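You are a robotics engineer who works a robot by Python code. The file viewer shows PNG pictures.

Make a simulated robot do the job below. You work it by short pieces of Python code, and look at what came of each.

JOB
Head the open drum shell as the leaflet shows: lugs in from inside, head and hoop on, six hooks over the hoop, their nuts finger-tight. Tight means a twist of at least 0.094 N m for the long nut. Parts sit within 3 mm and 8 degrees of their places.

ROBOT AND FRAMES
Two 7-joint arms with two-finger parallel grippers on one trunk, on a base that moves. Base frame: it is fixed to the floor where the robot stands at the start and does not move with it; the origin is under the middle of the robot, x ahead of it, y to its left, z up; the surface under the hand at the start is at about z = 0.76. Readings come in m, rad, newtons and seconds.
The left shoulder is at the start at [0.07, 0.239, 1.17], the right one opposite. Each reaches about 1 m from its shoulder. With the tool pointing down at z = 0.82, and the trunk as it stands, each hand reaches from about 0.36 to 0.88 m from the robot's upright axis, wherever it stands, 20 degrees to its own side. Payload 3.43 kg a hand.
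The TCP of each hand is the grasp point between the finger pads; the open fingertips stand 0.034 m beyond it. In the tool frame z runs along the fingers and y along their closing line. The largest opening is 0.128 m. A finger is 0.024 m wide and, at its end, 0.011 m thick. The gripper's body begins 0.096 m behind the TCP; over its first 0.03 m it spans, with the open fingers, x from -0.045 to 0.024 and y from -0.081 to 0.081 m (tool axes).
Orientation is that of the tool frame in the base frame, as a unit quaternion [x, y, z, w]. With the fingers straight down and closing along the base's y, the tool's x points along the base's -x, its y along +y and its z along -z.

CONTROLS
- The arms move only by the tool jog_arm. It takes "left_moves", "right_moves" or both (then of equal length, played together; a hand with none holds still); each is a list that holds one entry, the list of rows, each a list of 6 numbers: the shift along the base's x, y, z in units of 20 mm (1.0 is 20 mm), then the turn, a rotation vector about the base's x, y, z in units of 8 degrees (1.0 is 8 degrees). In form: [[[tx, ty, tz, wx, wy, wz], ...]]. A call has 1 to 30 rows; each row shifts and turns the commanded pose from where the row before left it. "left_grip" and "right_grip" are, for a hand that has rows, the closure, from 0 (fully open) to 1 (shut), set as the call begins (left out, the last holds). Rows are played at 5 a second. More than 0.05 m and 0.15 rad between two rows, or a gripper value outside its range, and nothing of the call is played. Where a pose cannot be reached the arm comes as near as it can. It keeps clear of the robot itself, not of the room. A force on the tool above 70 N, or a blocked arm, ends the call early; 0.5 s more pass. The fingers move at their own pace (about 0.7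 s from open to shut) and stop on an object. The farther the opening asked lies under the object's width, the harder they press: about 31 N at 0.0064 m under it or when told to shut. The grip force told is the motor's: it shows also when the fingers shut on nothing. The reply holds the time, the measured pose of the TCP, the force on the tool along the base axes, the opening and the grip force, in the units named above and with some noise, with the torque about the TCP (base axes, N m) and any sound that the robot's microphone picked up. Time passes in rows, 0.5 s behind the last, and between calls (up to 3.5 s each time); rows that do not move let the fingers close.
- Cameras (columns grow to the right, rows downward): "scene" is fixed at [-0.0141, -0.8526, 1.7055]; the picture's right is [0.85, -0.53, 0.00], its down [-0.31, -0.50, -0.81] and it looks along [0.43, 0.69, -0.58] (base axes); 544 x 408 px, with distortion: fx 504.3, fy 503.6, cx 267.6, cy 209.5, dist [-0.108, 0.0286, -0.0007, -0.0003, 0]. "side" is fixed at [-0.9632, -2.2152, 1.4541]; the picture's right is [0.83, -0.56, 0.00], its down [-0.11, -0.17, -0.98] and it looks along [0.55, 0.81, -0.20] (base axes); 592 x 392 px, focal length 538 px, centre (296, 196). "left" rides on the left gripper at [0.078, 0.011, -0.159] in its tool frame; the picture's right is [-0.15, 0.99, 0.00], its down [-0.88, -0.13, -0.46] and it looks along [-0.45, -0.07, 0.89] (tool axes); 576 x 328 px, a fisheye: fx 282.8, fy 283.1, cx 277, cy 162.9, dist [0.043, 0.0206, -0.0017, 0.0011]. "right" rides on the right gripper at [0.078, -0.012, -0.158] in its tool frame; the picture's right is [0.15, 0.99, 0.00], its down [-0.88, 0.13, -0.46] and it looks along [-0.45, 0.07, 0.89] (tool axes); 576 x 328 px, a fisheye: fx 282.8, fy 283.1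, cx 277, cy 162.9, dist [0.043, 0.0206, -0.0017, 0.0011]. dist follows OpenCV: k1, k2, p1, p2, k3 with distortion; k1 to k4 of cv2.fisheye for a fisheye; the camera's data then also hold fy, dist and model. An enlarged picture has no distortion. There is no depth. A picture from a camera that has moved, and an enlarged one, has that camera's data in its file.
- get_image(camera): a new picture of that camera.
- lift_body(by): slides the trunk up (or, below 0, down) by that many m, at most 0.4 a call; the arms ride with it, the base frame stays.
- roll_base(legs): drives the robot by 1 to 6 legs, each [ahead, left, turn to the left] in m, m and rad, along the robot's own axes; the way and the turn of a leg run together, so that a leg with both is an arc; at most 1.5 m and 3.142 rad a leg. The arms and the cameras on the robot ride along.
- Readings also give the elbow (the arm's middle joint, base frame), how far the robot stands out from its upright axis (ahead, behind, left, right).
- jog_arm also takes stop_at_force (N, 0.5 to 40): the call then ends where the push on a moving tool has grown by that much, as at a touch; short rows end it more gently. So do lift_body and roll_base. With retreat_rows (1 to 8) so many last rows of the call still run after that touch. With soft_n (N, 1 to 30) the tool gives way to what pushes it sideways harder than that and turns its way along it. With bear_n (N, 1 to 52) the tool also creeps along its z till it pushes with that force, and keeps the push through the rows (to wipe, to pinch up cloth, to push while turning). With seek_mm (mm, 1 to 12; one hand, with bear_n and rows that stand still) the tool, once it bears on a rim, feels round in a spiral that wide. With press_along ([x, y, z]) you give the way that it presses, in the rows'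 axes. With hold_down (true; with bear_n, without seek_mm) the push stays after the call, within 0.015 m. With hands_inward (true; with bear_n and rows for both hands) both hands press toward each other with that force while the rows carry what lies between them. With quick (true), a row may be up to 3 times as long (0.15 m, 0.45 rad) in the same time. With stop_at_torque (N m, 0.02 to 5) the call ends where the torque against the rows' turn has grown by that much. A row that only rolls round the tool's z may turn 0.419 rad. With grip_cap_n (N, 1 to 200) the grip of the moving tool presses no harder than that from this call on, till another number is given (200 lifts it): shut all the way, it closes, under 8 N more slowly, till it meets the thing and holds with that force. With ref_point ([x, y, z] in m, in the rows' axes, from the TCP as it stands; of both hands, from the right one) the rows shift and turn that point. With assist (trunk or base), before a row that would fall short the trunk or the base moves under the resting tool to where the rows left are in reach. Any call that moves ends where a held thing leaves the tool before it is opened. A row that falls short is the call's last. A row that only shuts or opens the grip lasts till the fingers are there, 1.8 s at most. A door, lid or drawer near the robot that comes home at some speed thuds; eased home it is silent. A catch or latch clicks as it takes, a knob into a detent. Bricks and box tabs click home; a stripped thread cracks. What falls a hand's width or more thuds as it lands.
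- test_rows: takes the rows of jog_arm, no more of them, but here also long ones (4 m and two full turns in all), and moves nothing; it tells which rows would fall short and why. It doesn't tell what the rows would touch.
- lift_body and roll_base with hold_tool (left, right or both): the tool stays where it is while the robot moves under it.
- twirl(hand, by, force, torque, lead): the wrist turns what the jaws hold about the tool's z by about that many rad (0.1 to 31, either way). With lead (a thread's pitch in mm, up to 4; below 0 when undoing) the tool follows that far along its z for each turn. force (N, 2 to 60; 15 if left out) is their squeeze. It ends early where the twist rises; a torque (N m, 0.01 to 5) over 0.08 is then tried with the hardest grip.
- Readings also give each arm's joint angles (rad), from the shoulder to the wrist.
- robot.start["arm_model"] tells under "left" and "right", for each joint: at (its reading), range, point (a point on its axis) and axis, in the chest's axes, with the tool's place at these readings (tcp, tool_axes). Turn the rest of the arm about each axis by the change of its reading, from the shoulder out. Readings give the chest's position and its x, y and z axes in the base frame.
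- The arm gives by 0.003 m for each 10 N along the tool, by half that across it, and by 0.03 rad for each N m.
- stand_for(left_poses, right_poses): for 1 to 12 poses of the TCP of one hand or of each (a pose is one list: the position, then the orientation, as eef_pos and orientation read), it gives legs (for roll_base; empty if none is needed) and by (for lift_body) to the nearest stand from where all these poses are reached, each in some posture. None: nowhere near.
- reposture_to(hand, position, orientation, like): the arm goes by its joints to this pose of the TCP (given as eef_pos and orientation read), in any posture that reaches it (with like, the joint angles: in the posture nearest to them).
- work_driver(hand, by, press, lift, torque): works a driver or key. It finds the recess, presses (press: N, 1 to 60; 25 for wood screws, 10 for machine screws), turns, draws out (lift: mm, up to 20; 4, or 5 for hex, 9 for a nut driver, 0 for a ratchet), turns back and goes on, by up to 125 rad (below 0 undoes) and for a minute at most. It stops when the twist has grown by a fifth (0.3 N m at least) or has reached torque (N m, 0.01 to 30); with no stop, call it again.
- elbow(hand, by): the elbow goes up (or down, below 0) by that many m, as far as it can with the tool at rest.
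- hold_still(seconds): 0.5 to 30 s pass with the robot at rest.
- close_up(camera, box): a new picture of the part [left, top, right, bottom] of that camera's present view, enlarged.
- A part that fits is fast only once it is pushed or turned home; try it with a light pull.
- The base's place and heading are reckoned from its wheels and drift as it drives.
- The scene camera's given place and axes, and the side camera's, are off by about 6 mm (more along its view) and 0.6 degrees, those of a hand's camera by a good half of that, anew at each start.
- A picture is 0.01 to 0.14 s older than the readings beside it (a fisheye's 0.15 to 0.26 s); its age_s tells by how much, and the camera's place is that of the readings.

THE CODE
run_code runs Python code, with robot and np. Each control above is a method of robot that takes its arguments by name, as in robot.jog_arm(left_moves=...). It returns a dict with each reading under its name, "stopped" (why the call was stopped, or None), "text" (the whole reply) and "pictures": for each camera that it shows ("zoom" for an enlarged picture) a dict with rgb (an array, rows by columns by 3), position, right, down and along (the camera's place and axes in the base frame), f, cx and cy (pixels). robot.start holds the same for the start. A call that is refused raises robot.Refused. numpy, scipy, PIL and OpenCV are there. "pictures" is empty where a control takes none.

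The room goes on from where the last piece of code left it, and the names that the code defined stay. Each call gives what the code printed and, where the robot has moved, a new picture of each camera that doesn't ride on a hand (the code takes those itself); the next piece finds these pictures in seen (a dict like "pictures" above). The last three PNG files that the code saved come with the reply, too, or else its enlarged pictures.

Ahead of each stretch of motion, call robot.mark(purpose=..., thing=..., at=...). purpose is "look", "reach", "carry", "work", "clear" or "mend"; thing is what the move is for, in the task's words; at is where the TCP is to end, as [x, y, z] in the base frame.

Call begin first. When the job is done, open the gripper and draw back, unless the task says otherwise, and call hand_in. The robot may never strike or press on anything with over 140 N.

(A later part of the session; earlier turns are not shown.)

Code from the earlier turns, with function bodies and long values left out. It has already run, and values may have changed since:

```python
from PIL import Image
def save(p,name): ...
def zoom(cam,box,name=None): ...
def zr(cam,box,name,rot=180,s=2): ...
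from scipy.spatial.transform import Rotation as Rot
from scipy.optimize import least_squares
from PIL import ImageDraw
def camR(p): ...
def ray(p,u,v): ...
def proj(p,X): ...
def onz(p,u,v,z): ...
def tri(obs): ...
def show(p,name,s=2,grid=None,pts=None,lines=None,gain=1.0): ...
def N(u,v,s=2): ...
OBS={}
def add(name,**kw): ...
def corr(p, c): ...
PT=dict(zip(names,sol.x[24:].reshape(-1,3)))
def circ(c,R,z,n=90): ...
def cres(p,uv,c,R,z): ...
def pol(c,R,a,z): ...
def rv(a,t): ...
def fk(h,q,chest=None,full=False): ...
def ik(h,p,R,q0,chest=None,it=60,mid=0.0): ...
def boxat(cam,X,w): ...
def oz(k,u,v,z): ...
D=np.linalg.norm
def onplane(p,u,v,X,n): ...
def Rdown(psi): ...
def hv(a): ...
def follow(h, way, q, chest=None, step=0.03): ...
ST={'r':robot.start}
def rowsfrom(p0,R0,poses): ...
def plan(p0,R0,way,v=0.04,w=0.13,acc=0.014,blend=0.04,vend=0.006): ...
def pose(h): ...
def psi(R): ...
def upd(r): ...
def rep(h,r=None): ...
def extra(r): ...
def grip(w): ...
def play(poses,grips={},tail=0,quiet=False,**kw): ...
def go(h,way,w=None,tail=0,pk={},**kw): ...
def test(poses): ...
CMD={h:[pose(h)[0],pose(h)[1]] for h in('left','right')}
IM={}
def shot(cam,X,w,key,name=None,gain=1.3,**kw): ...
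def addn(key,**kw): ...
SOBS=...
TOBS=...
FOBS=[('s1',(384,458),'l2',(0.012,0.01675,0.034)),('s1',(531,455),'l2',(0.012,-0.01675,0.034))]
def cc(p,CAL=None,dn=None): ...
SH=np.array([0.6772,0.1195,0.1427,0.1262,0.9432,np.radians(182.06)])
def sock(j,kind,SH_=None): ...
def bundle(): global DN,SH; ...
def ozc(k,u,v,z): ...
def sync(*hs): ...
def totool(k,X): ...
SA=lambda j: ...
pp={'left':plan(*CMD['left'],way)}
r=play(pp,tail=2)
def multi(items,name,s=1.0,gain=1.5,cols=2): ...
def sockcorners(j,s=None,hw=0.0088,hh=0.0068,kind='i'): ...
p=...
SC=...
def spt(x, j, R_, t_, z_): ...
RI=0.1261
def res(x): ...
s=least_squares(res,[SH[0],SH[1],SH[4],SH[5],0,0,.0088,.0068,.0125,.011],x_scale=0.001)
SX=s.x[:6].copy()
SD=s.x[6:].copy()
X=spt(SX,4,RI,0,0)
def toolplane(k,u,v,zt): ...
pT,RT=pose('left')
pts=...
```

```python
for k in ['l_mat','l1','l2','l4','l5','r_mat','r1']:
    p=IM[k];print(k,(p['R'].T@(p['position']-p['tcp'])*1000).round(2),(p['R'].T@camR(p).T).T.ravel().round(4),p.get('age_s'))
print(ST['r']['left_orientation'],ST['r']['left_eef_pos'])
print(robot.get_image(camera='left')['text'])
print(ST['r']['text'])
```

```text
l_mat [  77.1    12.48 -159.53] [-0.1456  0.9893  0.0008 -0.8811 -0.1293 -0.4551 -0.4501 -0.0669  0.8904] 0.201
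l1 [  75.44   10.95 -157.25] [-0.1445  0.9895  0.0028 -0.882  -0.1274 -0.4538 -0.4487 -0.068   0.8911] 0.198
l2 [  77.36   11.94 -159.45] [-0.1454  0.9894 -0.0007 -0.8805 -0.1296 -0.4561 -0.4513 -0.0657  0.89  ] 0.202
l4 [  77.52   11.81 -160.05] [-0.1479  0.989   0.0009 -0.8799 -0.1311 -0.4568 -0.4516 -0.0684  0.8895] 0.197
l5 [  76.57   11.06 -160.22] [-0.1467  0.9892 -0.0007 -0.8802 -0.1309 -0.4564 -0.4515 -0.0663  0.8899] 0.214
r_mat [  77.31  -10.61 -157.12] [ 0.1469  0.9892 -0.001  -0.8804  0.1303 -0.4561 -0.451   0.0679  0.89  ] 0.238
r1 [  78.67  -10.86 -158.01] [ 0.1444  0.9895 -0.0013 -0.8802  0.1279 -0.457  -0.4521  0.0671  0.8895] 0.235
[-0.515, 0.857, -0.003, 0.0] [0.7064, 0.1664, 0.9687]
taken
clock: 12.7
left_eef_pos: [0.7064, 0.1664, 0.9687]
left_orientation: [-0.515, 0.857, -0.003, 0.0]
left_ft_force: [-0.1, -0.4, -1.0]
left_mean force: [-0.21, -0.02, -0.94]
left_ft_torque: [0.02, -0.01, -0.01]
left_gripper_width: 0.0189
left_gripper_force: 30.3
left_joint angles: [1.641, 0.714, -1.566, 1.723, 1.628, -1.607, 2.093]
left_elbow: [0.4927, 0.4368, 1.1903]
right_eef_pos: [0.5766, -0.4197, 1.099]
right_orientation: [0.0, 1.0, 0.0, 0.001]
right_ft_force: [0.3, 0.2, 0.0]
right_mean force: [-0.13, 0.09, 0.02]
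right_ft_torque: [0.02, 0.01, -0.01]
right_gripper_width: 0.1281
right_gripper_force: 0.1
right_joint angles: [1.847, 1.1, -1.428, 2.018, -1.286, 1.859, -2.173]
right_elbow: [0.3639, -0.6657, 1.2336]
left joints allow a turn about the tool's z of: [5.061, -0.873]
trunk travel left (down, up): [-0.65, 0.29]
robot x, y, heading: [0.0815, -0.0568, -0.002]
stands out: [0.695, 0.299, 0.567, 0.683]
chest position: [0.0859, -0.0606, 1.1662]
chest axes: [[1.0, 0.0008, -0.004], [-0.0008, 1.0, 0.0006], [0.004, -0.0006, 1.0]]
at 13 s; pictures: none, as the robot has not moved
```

```python
def nomcam(h):
    s=1 if h=='left' else -1; a=np.radians(8.42)*s; t=np.radians(27.12)
    A=rv([0,0,1],a)@np.array([[0,1,0],[-np.cos(t),0,-np.sin(t)],[-np.sin(t),0,np.cos(t)]]).T
    return np.array([0.0777,0.0115*s,-0.159 if s>0 else -0.158]),A
def toolfromcam(p,h):
    pn,A=nomcam(h);U,_,Vt=np.linalg.svd(camR(p).T@A.T);R=U@Vt
    return np.array(p['position'])-R@pn,R
for k,p in IM.items():
    if p['cam'] in('left','right'):
        old=p['tcp'];p['tcp'],p['R']=toolfromcam(p,p['cam']);p['read']=old
def cpose(h):
    return toolfromcam(robot.get_image(camera=h)['pictures'][h],h)
def shot(cam,X,w,key,name=None,gain=1.5,**kw):
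    raw=dict(robot.get_image(camera=cam)['pictures'][cam]);raw['cam']=cam
    if cam in('left','right'): raw['tcp'],raw['R']=toolfromcam(raw,cam)
    u,v=proj(cc(raw),X)[0];H,W=raw['rgb'].shape[:2]
    u=np.clip(u,w/2,W-w/2);v=np.clip(v,w/2,H-w/2)
    p=dict(zoom(cam,[int(round(u-w/2)),int(round(v-w/2)),int(round(u+w/2)),int(round(v+w/2))]));p['cam']=cam;p['raw']=raw
    if cam in('left','right'): p['tcp'],p['R']=raw['tcp'],raw['R']
    IM[key]=p
    if name: show(cc(p),name,gain=gain,**kw)
    return p
for k in ['l_mat','l1','l2','l4','l5']: print(k,IM[k]['tcp'],IM[k]['read'])
print(toolplane('l4',643,842,.0228),toolplane('l5',581,376,.0228))
# add the inside view to the joint fit
for k,j,uv in [('l6',3,None),('l7',5,None),('l8',2,None),('l5',4,None)]:
    q=proj(cc(dict(IM[k],position=IM[k]['position'])),spt(SX,j,RI,0,0))[0]; SOBS.append((k,tuple((q+.5)*2-.5),'i',j))
TOBS+=[('l4',(376,60),'left',(0.012,-0.00945,0.034)),('l4',(675,15),'left',(0.012,0.00945,0.034))]
FOBS+=[('s3',(489,628),'l4',(0.012,0.00945,0.034)),('s3',(601,624),'l4',(0.012,-0.00945,0.034)),('s4',(535,722),'l5',(0.012,0.00945,0.034)),('s4',(665,715),'l5',(0.012,-0.00945,0.034))]
OBS['L2b']=[('l4',)+N(643,842),('s3',)+N(564,405)]
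PT['L2b']=PT['L2'].copy()
OBS['Lin']=[('l5',)+N(581,376),('s4',)+N(563,470)]
bundle()
print(PT['L2b'],PT['Lin'])
```

```text
l_mat [0.3863 0.5961 1.0587] [0.3858 0.5952 1.0582]
l1 [0.4694 0.5336 1.058 ] [0.4675 0.5344 1.0599]
l2 [0.48   0.5189 0.8554] [0.4803 0.5182 0.8549]
l4 [0.4827 0.5164 0.8089] [0.4826 0.5161 0.8078]
l5 [0.7073 0.1673 0.97  ] [0.7064 0.1664 0.9687]
[-0.0476 -0.0006  0.0228] [-0.0473 -0.0007  0.0228]
big N1 s1 [-2.1295  1.2918]
big L1 side_mat [3.1541 0.2844]
big L3 side_mat [-4.7297  0.3222]
big L4 side_mat [4.2691 0.2146]
big L5 side_mat [-4.8244  0.6638]
big rackFL l_mat [-0.0065 -2.2842]
big matFL l_mat [ 0.1989 -2.6077]
sock s2 i 3 [1.2035 1.3327]
sock r1 o 0 [ 2.4849 -0.0285]
tool l2 [-1.0089 -0.165 ]
tool l2 [-0.2645  0.699 ]
tool l_mat [ 0.3688 -0.0728]
tool r_shell [ 0.2864 -0.6474]
tool r1 [-0.7018 -0.0589]
tool l_mat [ 1.0762 -0.4001]
tool r_shell [-0.3393  0.8365]
tool l4 [-0.1824 -0.2231]
tool l4 [0.2063 0.718 ]
finger s1 [0.5262 0.2081]
finger s1 [ 0.3964 -0.0625]
finger s3 [-1.4217  0.008 ]
finger s3 [-0.7067  0.1894]
finger s4 [-1.0897 -0.274 ]
finger s4 [-0.3896  0.4227]
rms 0.9076844382495879
scene [-0.0003  0.0037 -0.0021  0.0082 -0.0003 -0.0026]
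side [ 0.0008 -0.0015 -0.0004  0.0004  0.0056  0.0031]
left [-0.0032 -0.0036  0.0015 -0.0028  0.0016  0.0009]
right [ 0.0021  0.0031  0.0021 -0.0018 -0.0011  0.0008]
pre [ 0.0022 -0.001   0.0008]
SH [0.6787 0.1199 0.1424 0.1263 0.9417 3.179 ] 182.1408798806329 ft [-0.0003  0.001  -0.0003]
('left', np.float64(0.38625), np.float64(0.59614), np.float64(1.05865)) [-0.0002 -0.0003  0.0003 -0.0011  0.     -0.0006]
('left', np.float64(0.46935), np.float64(0.53361), np.float64(1.05797)) [-0.0012  0.0017  0.0013  0.0009  0.0003  0.0023]
('left', np.float64(0.47995), np.float64(0.51886), np.float64(0.85537)) [ 0.0025 -0.0007 -0.0001 -0.0001  0.0004 -0.0007]
('left', np.float64(0.48273), np.float64(0.51638), np.float64(0.80893)) [-0.0002 -0.0001 -0.0003 -0.0001  0.0003  0.0004]
('left', np.float64(0.70729), np.float64(0.16732), np.float64(0.96996)) [ 0.0012 -0.0019 -0.0004 -0.0001 -0.     -0.0005]
('right', np.float64(0.44209), np.float64(0.01088), np.float64(1.09884)) [ 0.0003  0.0002  0.0001  0.0008 -0.0006 -0.0005]
('right', np.float64(0.52463), np.float64(-0.04999), np.float64(1.09922)) [-0.0014  0.0034 -0.0003 -0.0003  0.0002  0.0003]
[0.5058 0.5584 0.7859] [0.7312 0.2077 0.9464]
at 13 s; pictures: none, as the robot has not moved
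```

```python
RI=0.1262
def res(x):
    r=[]
    for k,j,kind,u,v,a,b in SC+[('l7',5,'b',-1,-1,617,704),('l7',5,'b',1,-1,804,433),('l8',2,'b',1,-1,697,418),('l8',2,'b',-1,-1,709,108),('l5',4,'b',-1,-1,597,664)]:
        hw,hh,dp=(x[6],x[7],0) if kind=='m' else (x[8],x[9],0) if kind=='o' else x[10:13]
        r+=list(proj(cc(IM[k]),spt(x,j,RI+dp,u*hw,v*hh))[0]-N(a,b))
    return np.array(r)
s=least_squares(res,[SH[0],SH[1],SH[4],SH[5],0,0,.0088,.0068,.0125,.011,.0073,.0055,.0015],x_scale=0.001)
print(s.x[:3],np.degrees(s.x[3:6]),np.sqrt(np.mean(s.fun**2)),s.x[6:]*2000)
SX=s.x[:6].copy();SD=s.x[6:10].copy()
X=spt(SX,4,RI,0,0);print('socket in tool',totool('l5',X)*1000)
for zt in(0.0228,):
  for nm,uv in [('hole',(581,376)),('tipL',(464,520)),('tipR',(736,486)),('tl',(509,547)),('tr',(702,523))]: print(nm,toolplane('l5',*uv,zt)*1000)
# shank thickness from L5 / L3 side faces
def drop(k,top,bot,z):
    A=ozc(k,*top,z); s_=least_squares(lambda h:proj(cc(IM[k]),A-[0,0,h[0]])[0]-N(*bot),[0.01]); return s_.x[0],s_.fun
print(drop('l3',(524,511),(557,503),0.785),drop('s3',(931,579),(930,626),0.785),drop('s3',(676,662),(682,729),0.7885),drop('scene_L6',(601,530),(602,576),0.785),drop('scene_L6',(398,626),(401,691),0.7885))
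print('nut len',drop('s3',(968,361),(969,437),0.7885),drop('l3',(683,806),(728,783),0.7885))
```

```text
[0.6775 0.1217 0.9424] [182.1761   0.0324   0.0163] 0.4107458506534258 [17.7301 13.5479 24.875  21.8821 14.7403 10.903   3.2601]
socket in tool [-72.0148   5.4523  27.335 ]
hole [-47.8864   0.0311  22.8   ]
tipL [-55.7664  -7.0208  22.8   ]
tipR [-55.739    6.9966  22.8   ]
tl [-57.7898  -4.9691  22.8   ]
tr [-57.7721   5.0171  22.8   ]
(np.float64(0.009423689880923366), array([0.1666, 0.9185])) (np.float64(0.010290033518399825), array([ 2.5665, -0.2478])) (np.float64(0.014650659084822952), array([ 0.7248, -0.0845])) (np.float64(0.01103497179706161), array([ 0.8892, -0.0602])) (np.float64(0.015425071750470839), array([ 1.117 , -0.0957]))
nut len (np.float64(0.01700582855450879), array([ 2.7975, -0.258 ])) (np.float64(0.016315802903170754), array([-1.214 , -1.9322]))
at 13 s; pictures: none, as the robot has not moved
```

```python
p0,R0=CMD['left'];a=62.15
p1=p0+R0@np.array([-0.008,0.00545,-0.0005])
robot.mark(purpose='carry',thing='first lug',at=list(p1+hv(a)*0.05))
ps=[(p0+R0@np.array([-0.003,0.004,-0.0005]),Rdown(a)),(p1,Rdown(a))]+[(p1+hv(a)*s,Rdown(a)) for s in np.r_[0.003,0.006,0.009,0.012,np.arange(0.016,0.0461,0.005),0.0485,0.0505]]
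r=play({'left':ps},stop_at_force=4)
print((pose('left')[0]-p1)@hv(a))
p=shot('left',sock(4,0.12),110,'l9','a.png')
p=shot('scene',sock(4,0.11),45,'s5','b.png')
```

```text
left t 16.6 p [0.7291 0.2199 0.9697] psi 62.0 z [ 0.003  0.002 -1.   ] F [-0.9, -1.1, -3.8] T [-0.07, 0.06, 0.03] w 0.0189 31.6 stop stopped in row 15 (left hand): the force on the tool changed by as much as was asked; the commanded pose now lies on the row's line, as far along as the tool got
   err mm [-0.  -2.1  0.2] rot deg [ 0.12 -0.2  -0.14] rows 15
  >> left joints allow a turn about the tool's z of: [4.887, -1.047] | stopped in row 15 (left hand): the force on the tool changed by as much as was asked; the commanded pose now lies on the row's line, as far along as the tool got
0.04863025393544877
at 17 s; pictures: scene, side, a.png, b.png
```

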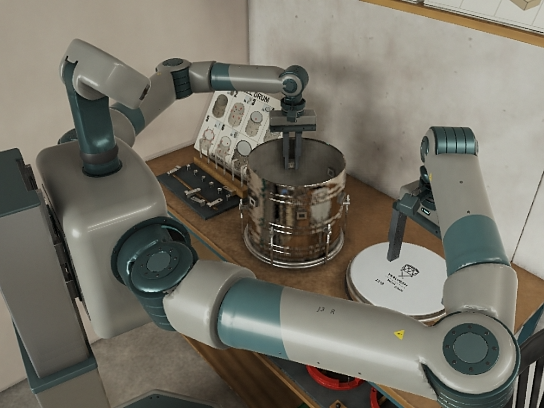

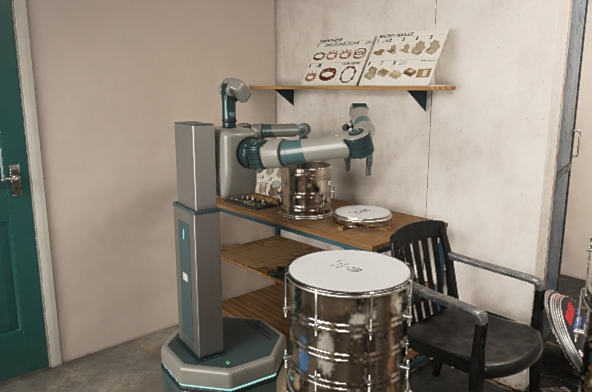

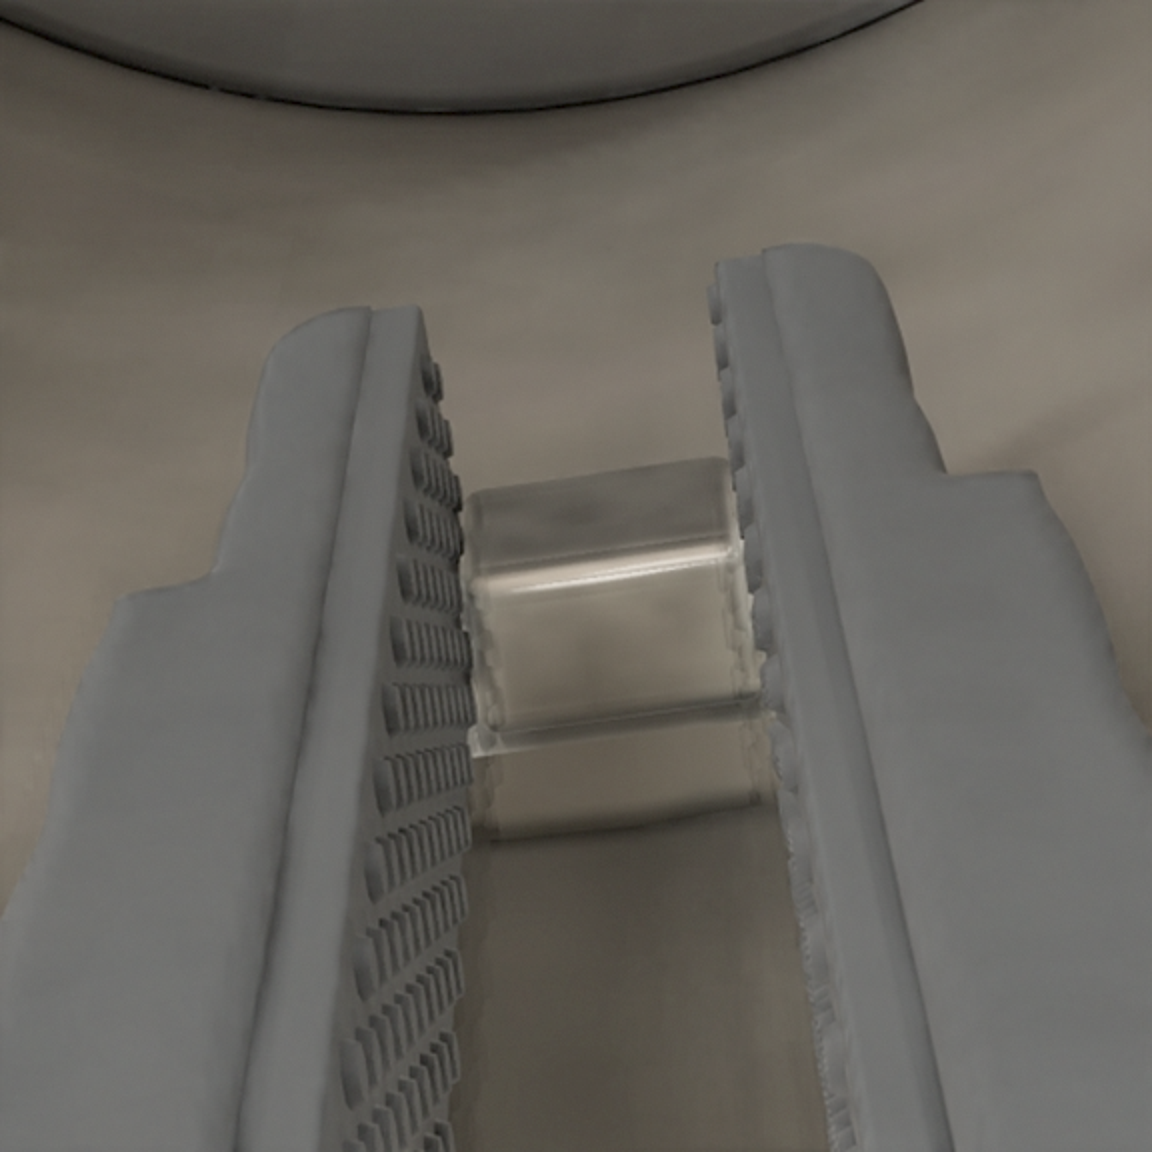

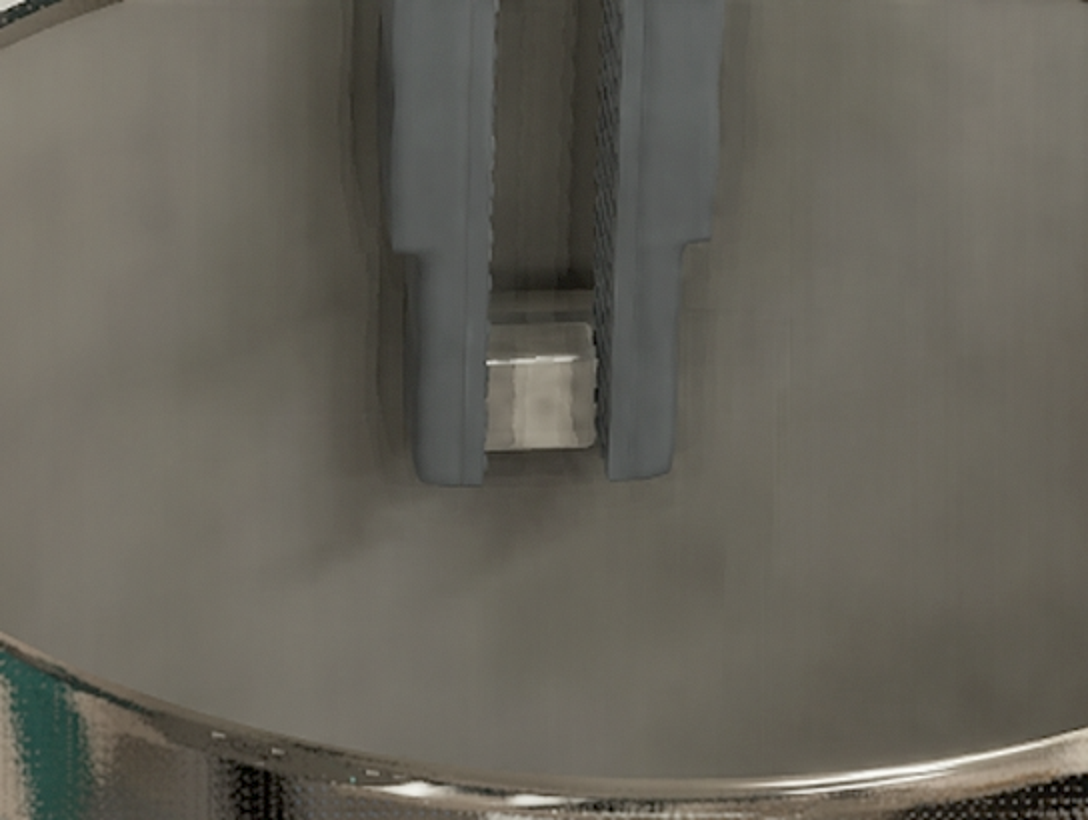

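```python
def rel(h,steps,**kw):
    p,R=CMD[h];return play({h:[(p+np.array(s),R) for s in steps]},**kw)
robot.mark(purpose='work',thing='first lug',at=list(CMD['left'][0]+hv(a)*0.001))
r=rel('left',[hv(a)*s+[0,0,-0.0006] for s in(0.0005,0.001,0.0015,0.002,0.002,0.002)],stop_at_force=7)
print(r.get('left_mean force'),(pose('left')[0]-p1)@hv(a))
p=shot('scene',[0.677,0.12,0.93],140,'s6')
dd=np.abs(IM['s6']['rgb'].astype(int)-IM['s2']['rgb'].astype(int)).sum(2); print(IM['s6']['cx'],IM['s2']['cx'],IM['s6']['cy'],IM['s2']['cy'])
show(IM['s6'],'a.png',gain=1.5)
p=shot('left',sock(4,0.12),110,'l9','b.png')
```

```text
left t 17.9 p [0.7291 0.2199 0.9698] psi 62.0 z [ 0.004  0.    -1.   ] F [-2.0, -2.8, -3.3] T [-0.12, 0.11, 0.06] w 0.0189 31.4 stop None
   err mm [-0.9 -1.8  0.7] rot deg [-0.1  -0.06 -0.  ] rows 6
  >> left joints allow a turn about the tool's z of: [4.887, -1.047]
[-2.03, -2.37, -3.47] 0.04863025393544877
191.6 191.6 264.8 273.6
at 18 s; pictures: scene, side, a.png, b.png
```

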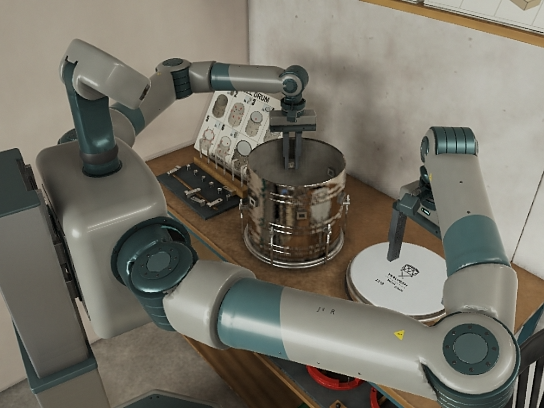

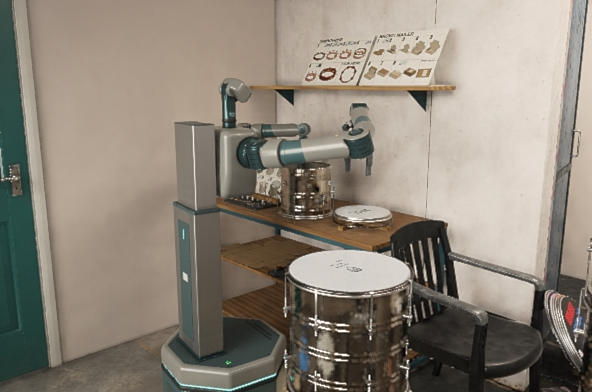

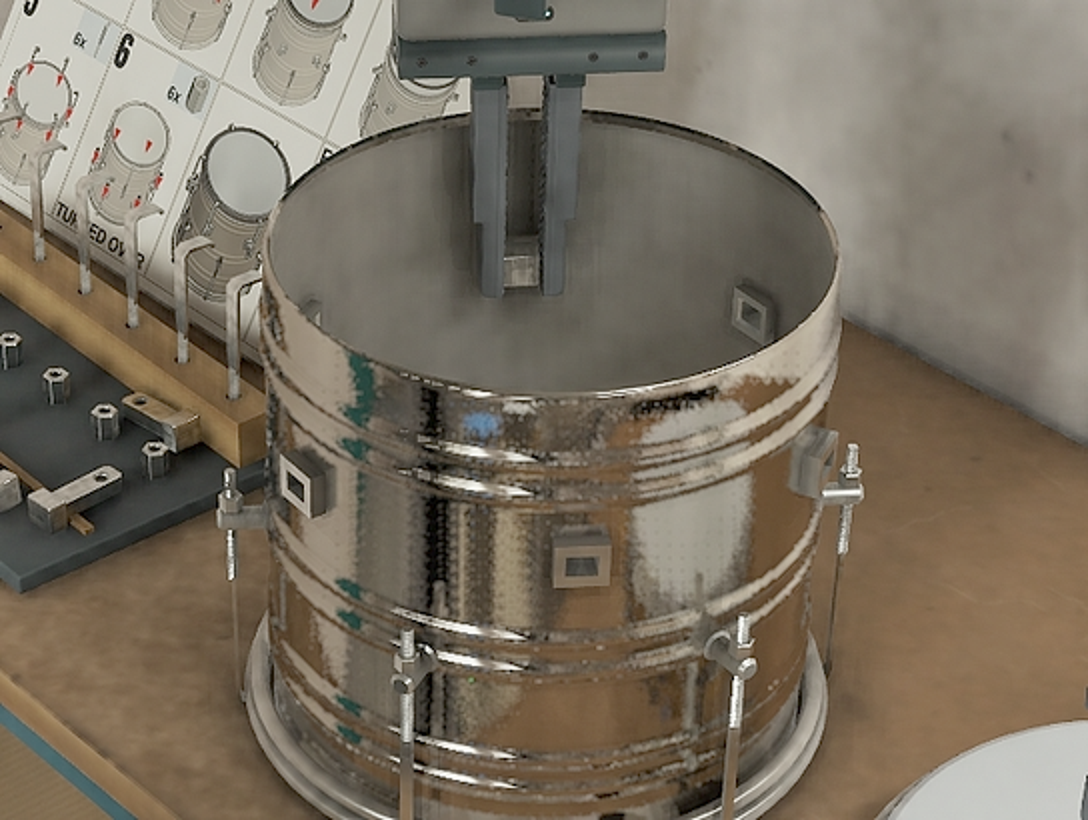

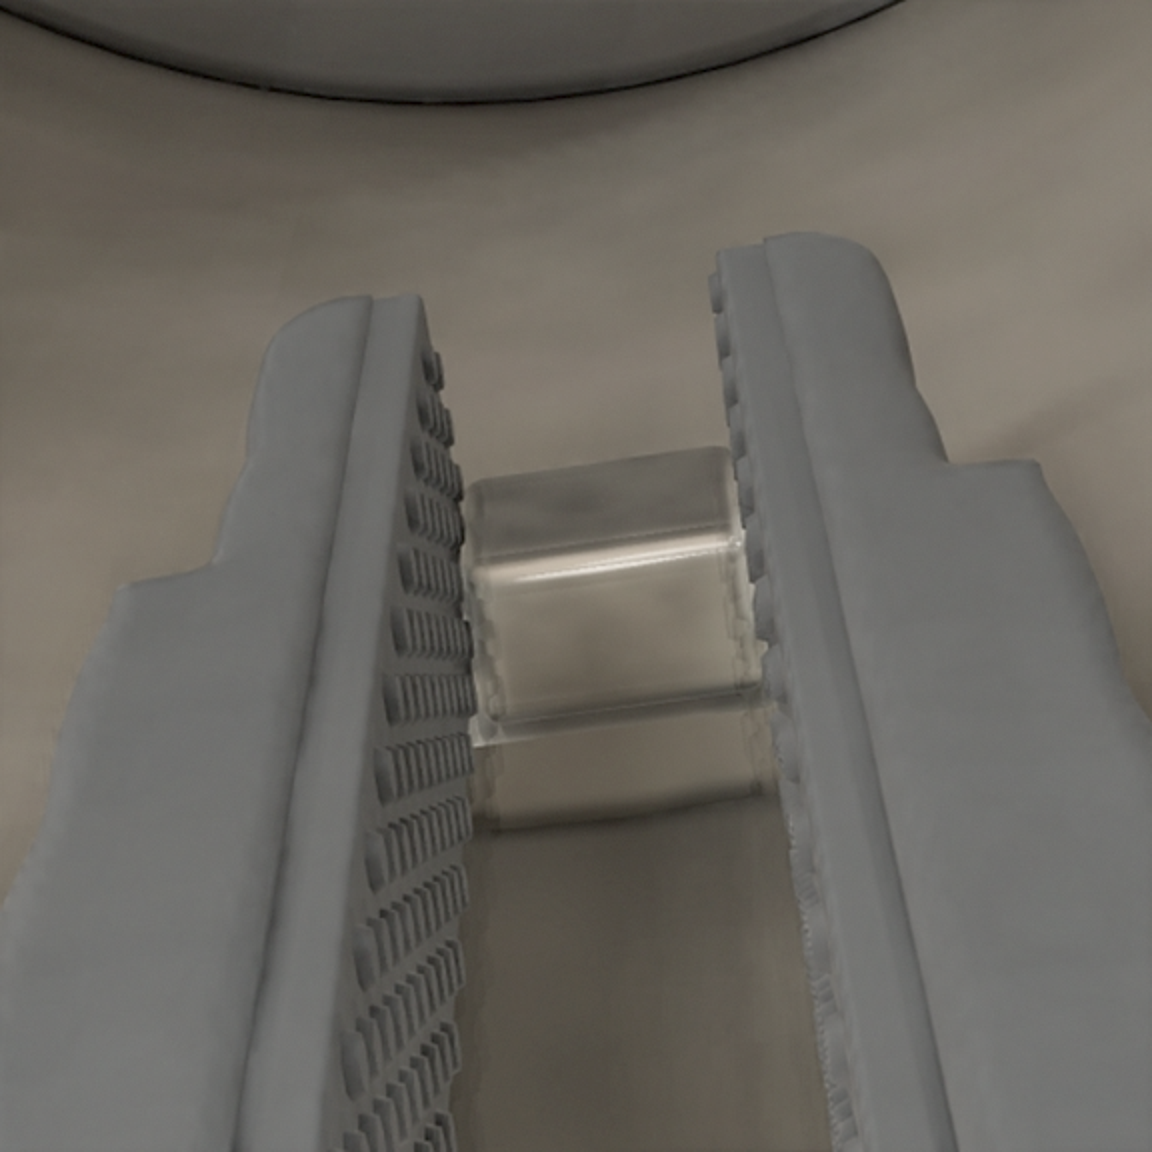

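```python
r=rel('left',[hv(a)*s+[0,0,-0.0005] for s in(0.001,0.002,0.002,0.002)])
print(r.get('left_mean force'),(pose('left')[0]-p1)@hv(a))
r=rel('left',[hv(a)*s for s in(-0.003,-0.006,-0.008,-0.008,-0.008)])
print(r.get('left_mean force'),(pose('left')[0]-p1)@hv(a))
p=shot('left',sock(4,0.12),110,'l9','b.png')
```

```text
left t 18.8 p [0.7291 0.22   0.9694] psi 62.1 z [ 0.003 -0.001 -1.   ] F [-4.0, -5.2, -1.4] T [-0.14, 0.07, 0.0] w 0.0189 31.0 stop None
   err mm [-1.9 -3.4  0.8] rot deg [-0.16  0.04  0.1 ] rows 4
  >> left joints allow a turn about the tool's z of: [4.887, -1.047]
[-4.22, -4.95, -1.81] 0.04871867129938079
left t 19.9 p [0.7281 0.2161 0.9688] psi 62.0 z [ 0.007  0.004 -1.   ] F [0.2, -0.1, 0.5] T [0.0, -0.02, -0.03] w 0.0189 30.6 stop None
   err mm [ 0.9 -0.3  0.2] rot deg [ 0.12 -0.2   0.  ] rows 5
  >> left joints allow a turn about the tool's z of: [4.887, -1.047]
[0.27, -0.05, -0.7] 0.04480323570085091
at 20 s; pictures: scene, side, b.png
```

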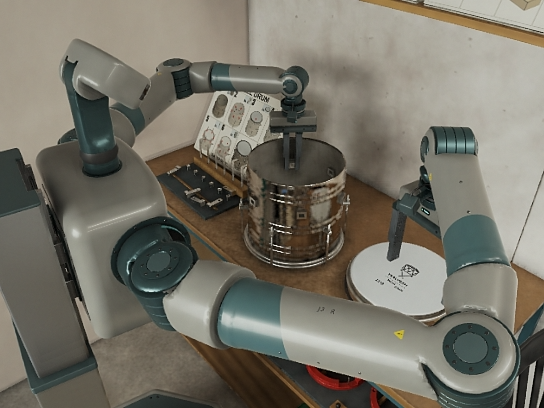

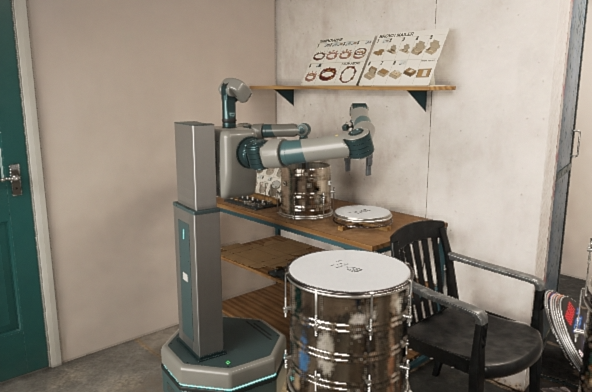

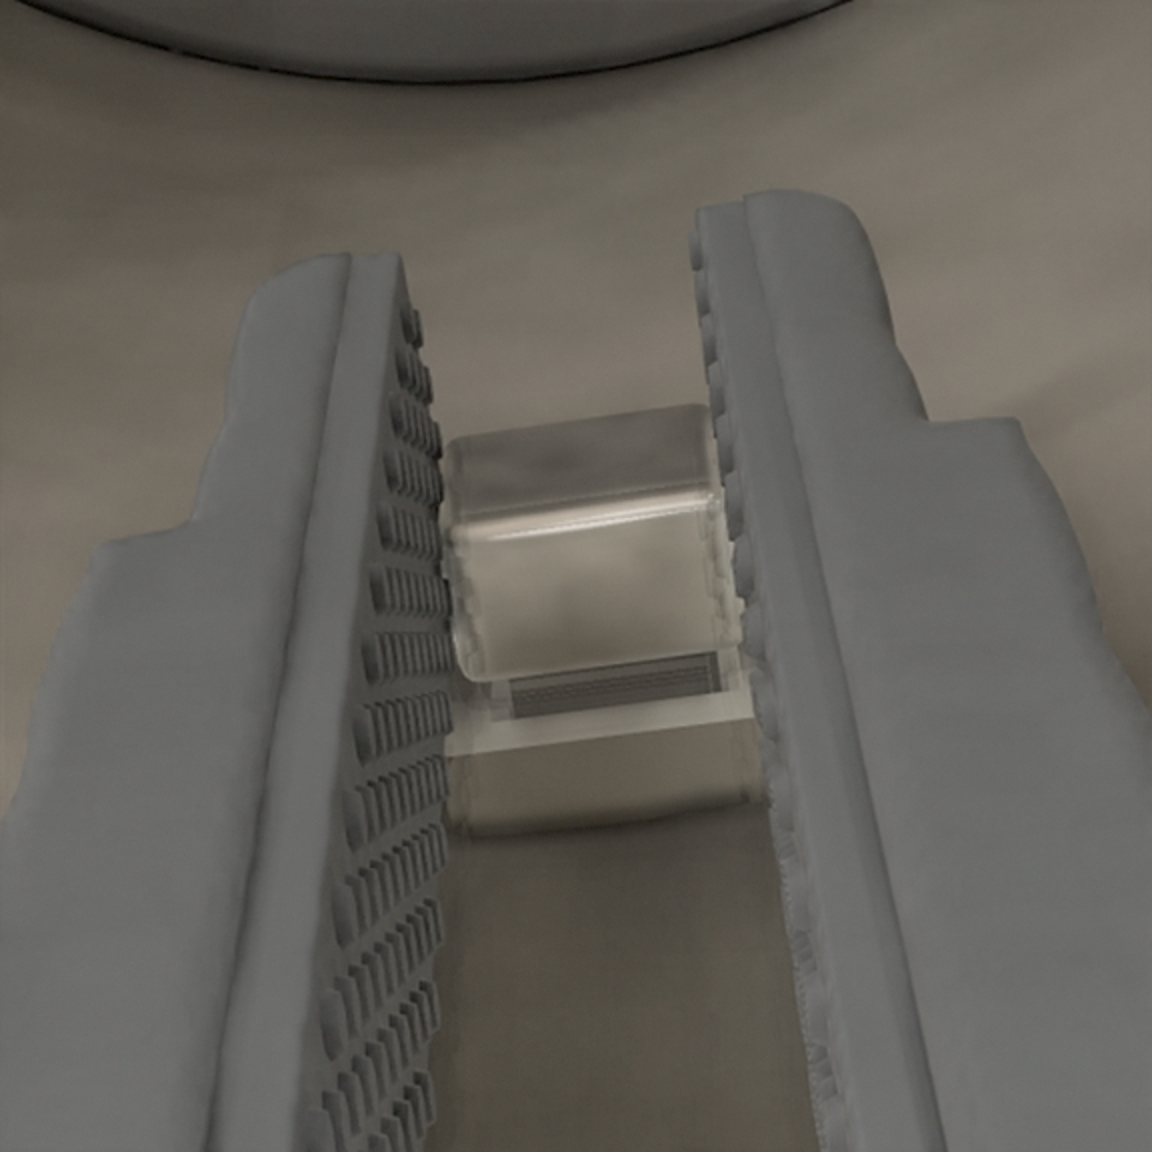

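```python
robot.mark(purpose='work',thing='first lug',at=list(CMD['left'][0]+hv(a)*0.005))
r=rel('left',[hv(a)*s for s in(0.002,0.004,0.0055,0.0055)])
print((pose('left')[0]-p1)@hv(a),CMD['left'][0])
def Rp(psi_,pitch):  # tool -x heading psi, dipping by pitch (deg)
    return rv(hv(psi_+90),np.radians(pitch))@Rdown(psi_)
def out_of_shell(a,to,Rto,via=None):
    p0,R0=CMD['left']
    way=[(p0-hv(a)*0.022+[0,0,0.012],R0,0.012),(np.r_[(p0-hv(a)*0.04)[:2],1.088],R0,0.03)]
    way+=via if via is not None else [(np.array([0.56,0.33,1.088]),Rto,0.07)]
    way+=[(to+[0,0,0.04],Rto,0.03),(to,Rto)]
    return {'left':plan(*CMD['left'],way)}
robot.mark(purpose='clear',thing='first lug',at=list(CMD['left'][0]))
play({'left':[tuple(CMD['left'])]},{'left':grip(0.029)})
g=np.array([0.4997-0.0012,0.4346+0.001,0])-hv(106.5)*0.0477+[0,0,0.85]
pp=out_of_shell(a,g,Rp(106.5,4));test(pp)
robot.mark(purpose='reach',thing='second lug',at=list(g))
r=play(pp,tail=1)
p=shot('left',[0.503,0.42,0.783],110,'l10','a.png')
p=shot('scene',sock(4,0.11),45,'s5','b.png')
```

```text
left t 20.9 p [0.7295 0.2198 0.9703] psi 61.8 z [ 0.003  0.002 -1.   ] F [-1.6, -1.4, -1.7] T [-0.05, 0.05, 0.05] w 0.0189 31.0 stop None
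   err mm [-0.3 -1.4  1.7] rot deg [ 0.    0.   -0.16] rows 4
  >> left joints allow a turn about the tool's z of: [4.887, -1.047]
0.04872869993358915 [0.7298 0.2212 0.9686]
left t 22.0 p [0.7296 0.2192 0.9696] psi 61.8 z [ 0.002  0.001 -1.   ] F [1.1, -0.4, 0.5] T [0.02, -0.01, -0.02] w 0.0291 0.1 stop None
   err mm [-0.2 -2.   1. ] rot deg [-0.06  0.1  -0.16] rows 1
  >> left joints allow a turn about the tool's z of: [4.887, -1.047]
test: every row is in reach
left t 26.7 p [0.5111 0.3902 0.8514] psi 106.6 z [ 0.022 -0.064 -0.998] F [-0.7, -0.2, 0.1] T [0.07, -0.01, -0.01] w 0.0291 0.0 stop None
   err mm [-0.9  0.3  1.4] rot deg [ 0.17 -0.13  0.11] rows 19
  >> left joints allow a turn about the tool's z of: [5.585, -0.349]
at 27 s; pictures: scene, side, a.png, b.png
```

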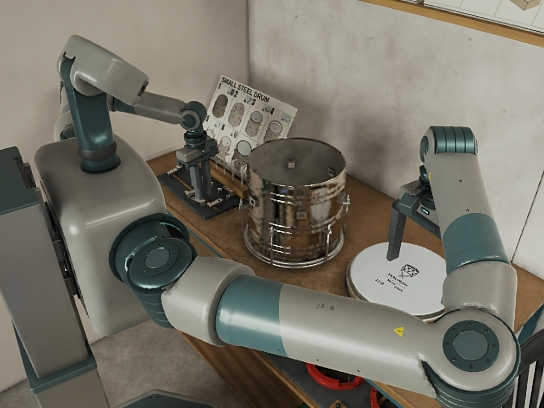

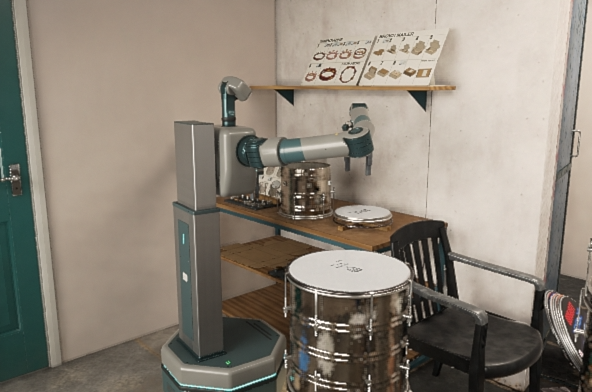

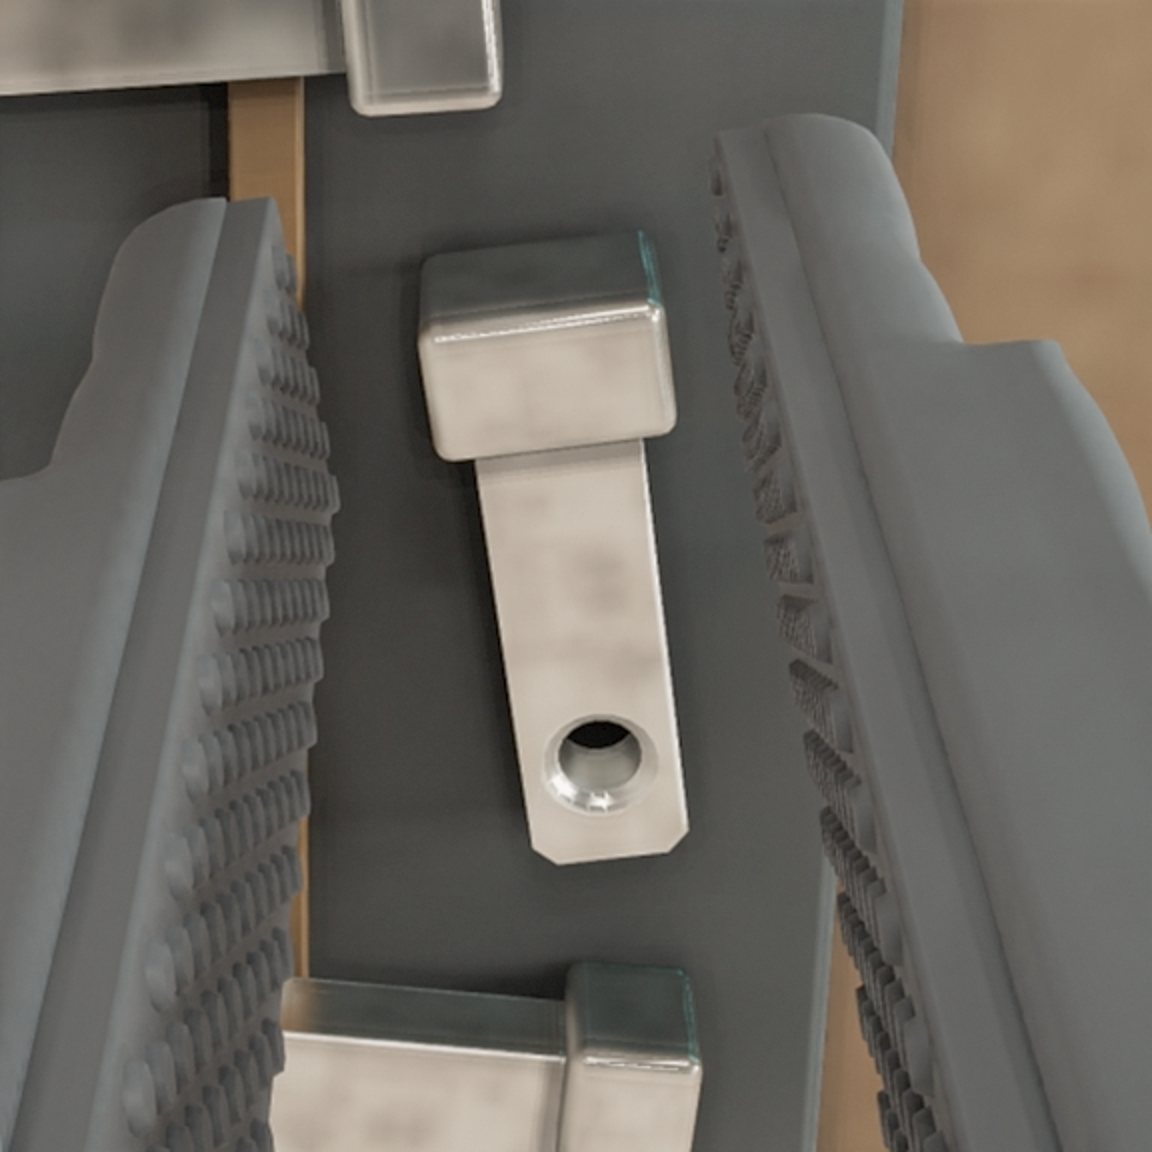

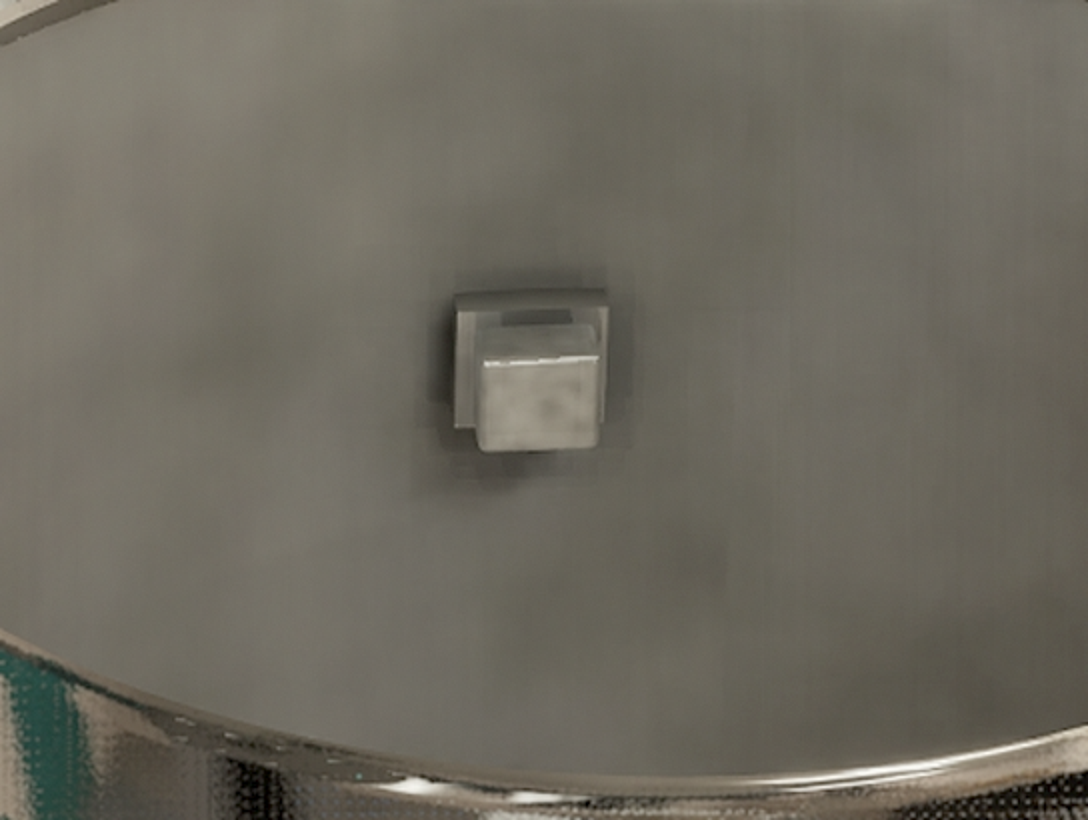

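```python
from scipy import ndimage as ndi
from scipy.optimize import minimize
def cmdcam(p,h=None):
    """calibrated camera, placed at the commanded pose (ledger frame)"""
    q=cc(p);h=p['cam'];t,R=p.setdefault('cmd',(CMD[h][0].copy(),CMD[h][1].copy()))
    M=R@p['R'].T;q['position']=t+M@(q['position']-p['tcp'])
    for k in('right','down','along'): q[k]=M@q[k]
    return q
def pj(p,X):
    c_=(X-p['position'])@camR(p).T; return np.c_[p['f']*c_[:,0]/c_[:,2]+p['cx'],p['f']*c_[:,1]/c_[:,2]+p['cy']]
def grads(p,sig):
    a=np.log(np.asarray(p['rgb']).astype(float).mean(2)+20)
    return ndi.gaussian_filter(a,sig,order=(0,1))*sig,ndi.gaussian_filter(a,sig,order=(1,0))*sig
def seg(A,B,n=12):
    t=(np.arange(n)+.5)/n;A=np.array(A,float);B=np.array(B,float);return np.c_[A+np.outer(t,B-A),np.tile((B-A)/D(B-A),(n,1))]
def ring(cn,r,n=24,a0=0,a1=360):
    a=np.radians(a0+(a1-a0)*(np.arange(n)+.5)/n);return np.c_[cn[0]+r*np.cos(a),cn[1]+r*np.sin(a),np.full(n,cn[2]),-np.sin(a),np.cos(a),0*a]
def xf(M,t,R): return np.c_[M[:,:3]@R.T+t,M[:,3:]@R.T]
def score(pics,G,models,cap=0.03):
    s=0;n=0
    for p,(gx,gy),M in zip(pics,G,models):
        if M is None: continue
        uv=pj(p,M[:,:3]);d=pj(p,M[:,:3]+1e-4*M[:,3:6])-uv;d/=D(d,axis=1)[:,None]+1e-12
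        g=ndi.map_coordinates(gx,[uv[:,1],uv[:,0]],order=1)*-d[:,1]+ndi.map_coordinates(gy,[uv[:,1],uv[:,0]],order=1)*d[:,0]
        s+=np.sum(np.log1p(np.abs(g)/cap));n+=len(g)
    return s/n
def efit(pics,fn,x0,rng,sigs=(6,3,1.3),nrand=1500,seed=0,cap=0.03):
    x0=np.array(x0,float);rng=np.array(rng,float);rs=np.random.RandomState(seed)
    G=[grads(p,sigs[0]) for p in pics];f=lambda z:-score(pics,G,fn(x0+z*rng),cap)+0.01*np.sum(np.maximum(np.abs(z)-1.2,0)**2)
    Zs=np.r_[np.zeros((1,len(x0))),rs.uniform(-1,1,(nrand,len(x0)))];v=np.array([f(z) for z in Zs]);cand=list(Zs[np.argsort(v)[:6]])
    for i,sg in enumerate(sigs):
        G=[grads(p,sg) for p in pics];out=[]
        for z in cand:
            o=minimize(f,z,method='Nelder-Mead',options=dict(initial_simplex=np.r_[[z],z+np.eye(len(z))*0.15/(i+1)**2],xatol=2e-3,fatol=1e-5,maxfev=800));out.append((o.fun,o.x))
        out.sort(key=lambda t:t[0]);cand=[o[1] for o in out[:max(2,5-2*i)]]
    return x0+cand[0]*rng,-out[0][0]
def overlay(pics,models,name,s=1.0,gain=1.6,cols=2):
    ims=[]
    for p,M in zip(pics,models):
        a=255*(np.asarray(p['rgb'])/255.)**(1/gain);im=Image.fromarray(a.astype(np.uint8));im=im.resize((int(im.width*s),int(im.height*s)),Image.BICUBIC);d=ImageDraw.Draw(im)
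        if M is not None:
            for u,v in (pj(p,M[:,:3])+.5)*s-.5: d.ellipse([u-1,v-1,u+1,v+1],fill=(255,0,0))
        ims.append(im)
    w=max(i.width for i in ims);h=max(i.height for i in ims);rows=(len(ims)+cols-1)//cols
    O=Image.new('RGB',(w*min(cols,len(ims)),h*rows))
    for k,i in enumerate(ims): O.paste(i,((k%cols)*w,(k//cols)*h))
    O.save(name)
LUGM=np.r_[seg((-30,7,0),(7.9,7,0),20),seg((-30,-7,0),(7.9,-7,0),20),seg((9.9,-5,0),(9.9,5,0),12),seg((7.9,7,0),(9.9,5,0),4),seg((7.9,-7,0),(9.9,-5,0),4),ring((0,0,0),5.35,12,110,250)]
LUGM[:,:3]/=1000
def Rl(psi_,pitch): return rv(hv(psi_+90),np.radians(pitch))@rv([0,0,1],np.radians(psi_))
def fitlug(key,X0,ps0,pitch=0,name='a.png',fz=0.003):
    q=cmdcam(IM[key]);fn=lambda x:[xf(LUGM,x[:3],Rl(x[3],pitch))]
    x,s=efit([q],lambda x:fn(np.r_[x[:2],X0[2],x[2]]),[X0[0],X0[1],ps0],[.006,.006,5]);x=np.r_[x[:2],X0[2],x[2]]
    o,d=q['position'],x[:3]-q['position'];d=d/-d[2]
    y,s2=efit([q],lambda y:fn(np.r_[x[:3]+[y[0],y[1],0]-d*y[2],y[3]]),[0,0,0,x[3]],[.0005,.0005,fz,.5],sigs=(1.3,0.9),nrand=100)
    print('lug',x,round(s,2),'free-z dz %.4f'%y[2],round(s2,2))
    overlay([q],fn(x),name);return x
xl=fitlug('l10',[0.4985,0.4356,0.7824],106.5,4)
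a=SA(5)
g=xl[:3]+Rl(xl[3],4)@np.array([-0.0477,0,0.0228]);print(g)
cs=np.array([0.6771,0.1220,0])
way=[(g,Rp(xl[3],4)),(g+[0,0,0.06],Rp(xl[3],4)),(np.array([0.53,0.38,1.09]),Rdown(106),0.08),(cs+hv(a)*0.035+[0,0,1.09],Rdown(a),0.05),(cs+hv(a)*0.04+[0,0,0.975],Rdown(a),0.02),(cs+hv(a)*0.112+[0,0,0.969],Rdown(a))]
test({'left':plan(*CMD['left'],way)})
```

```text
lug [  0.4979   0.4375   0.7824 105.6633] 2.59 free-z dz 0.0007 2.45
[0.5103 0.3933 0.8085]
test: left hand would fall short: row 18 (row 18: joint 3, 7 at its end (1 is at the shoulder); short by 0.031 m and 0.017 rad; another posture of the arm reaches the last pose; with assist the robot looks for a place from which the rows are in reach)
at 27 s; pictures: scene, side, a.png
```

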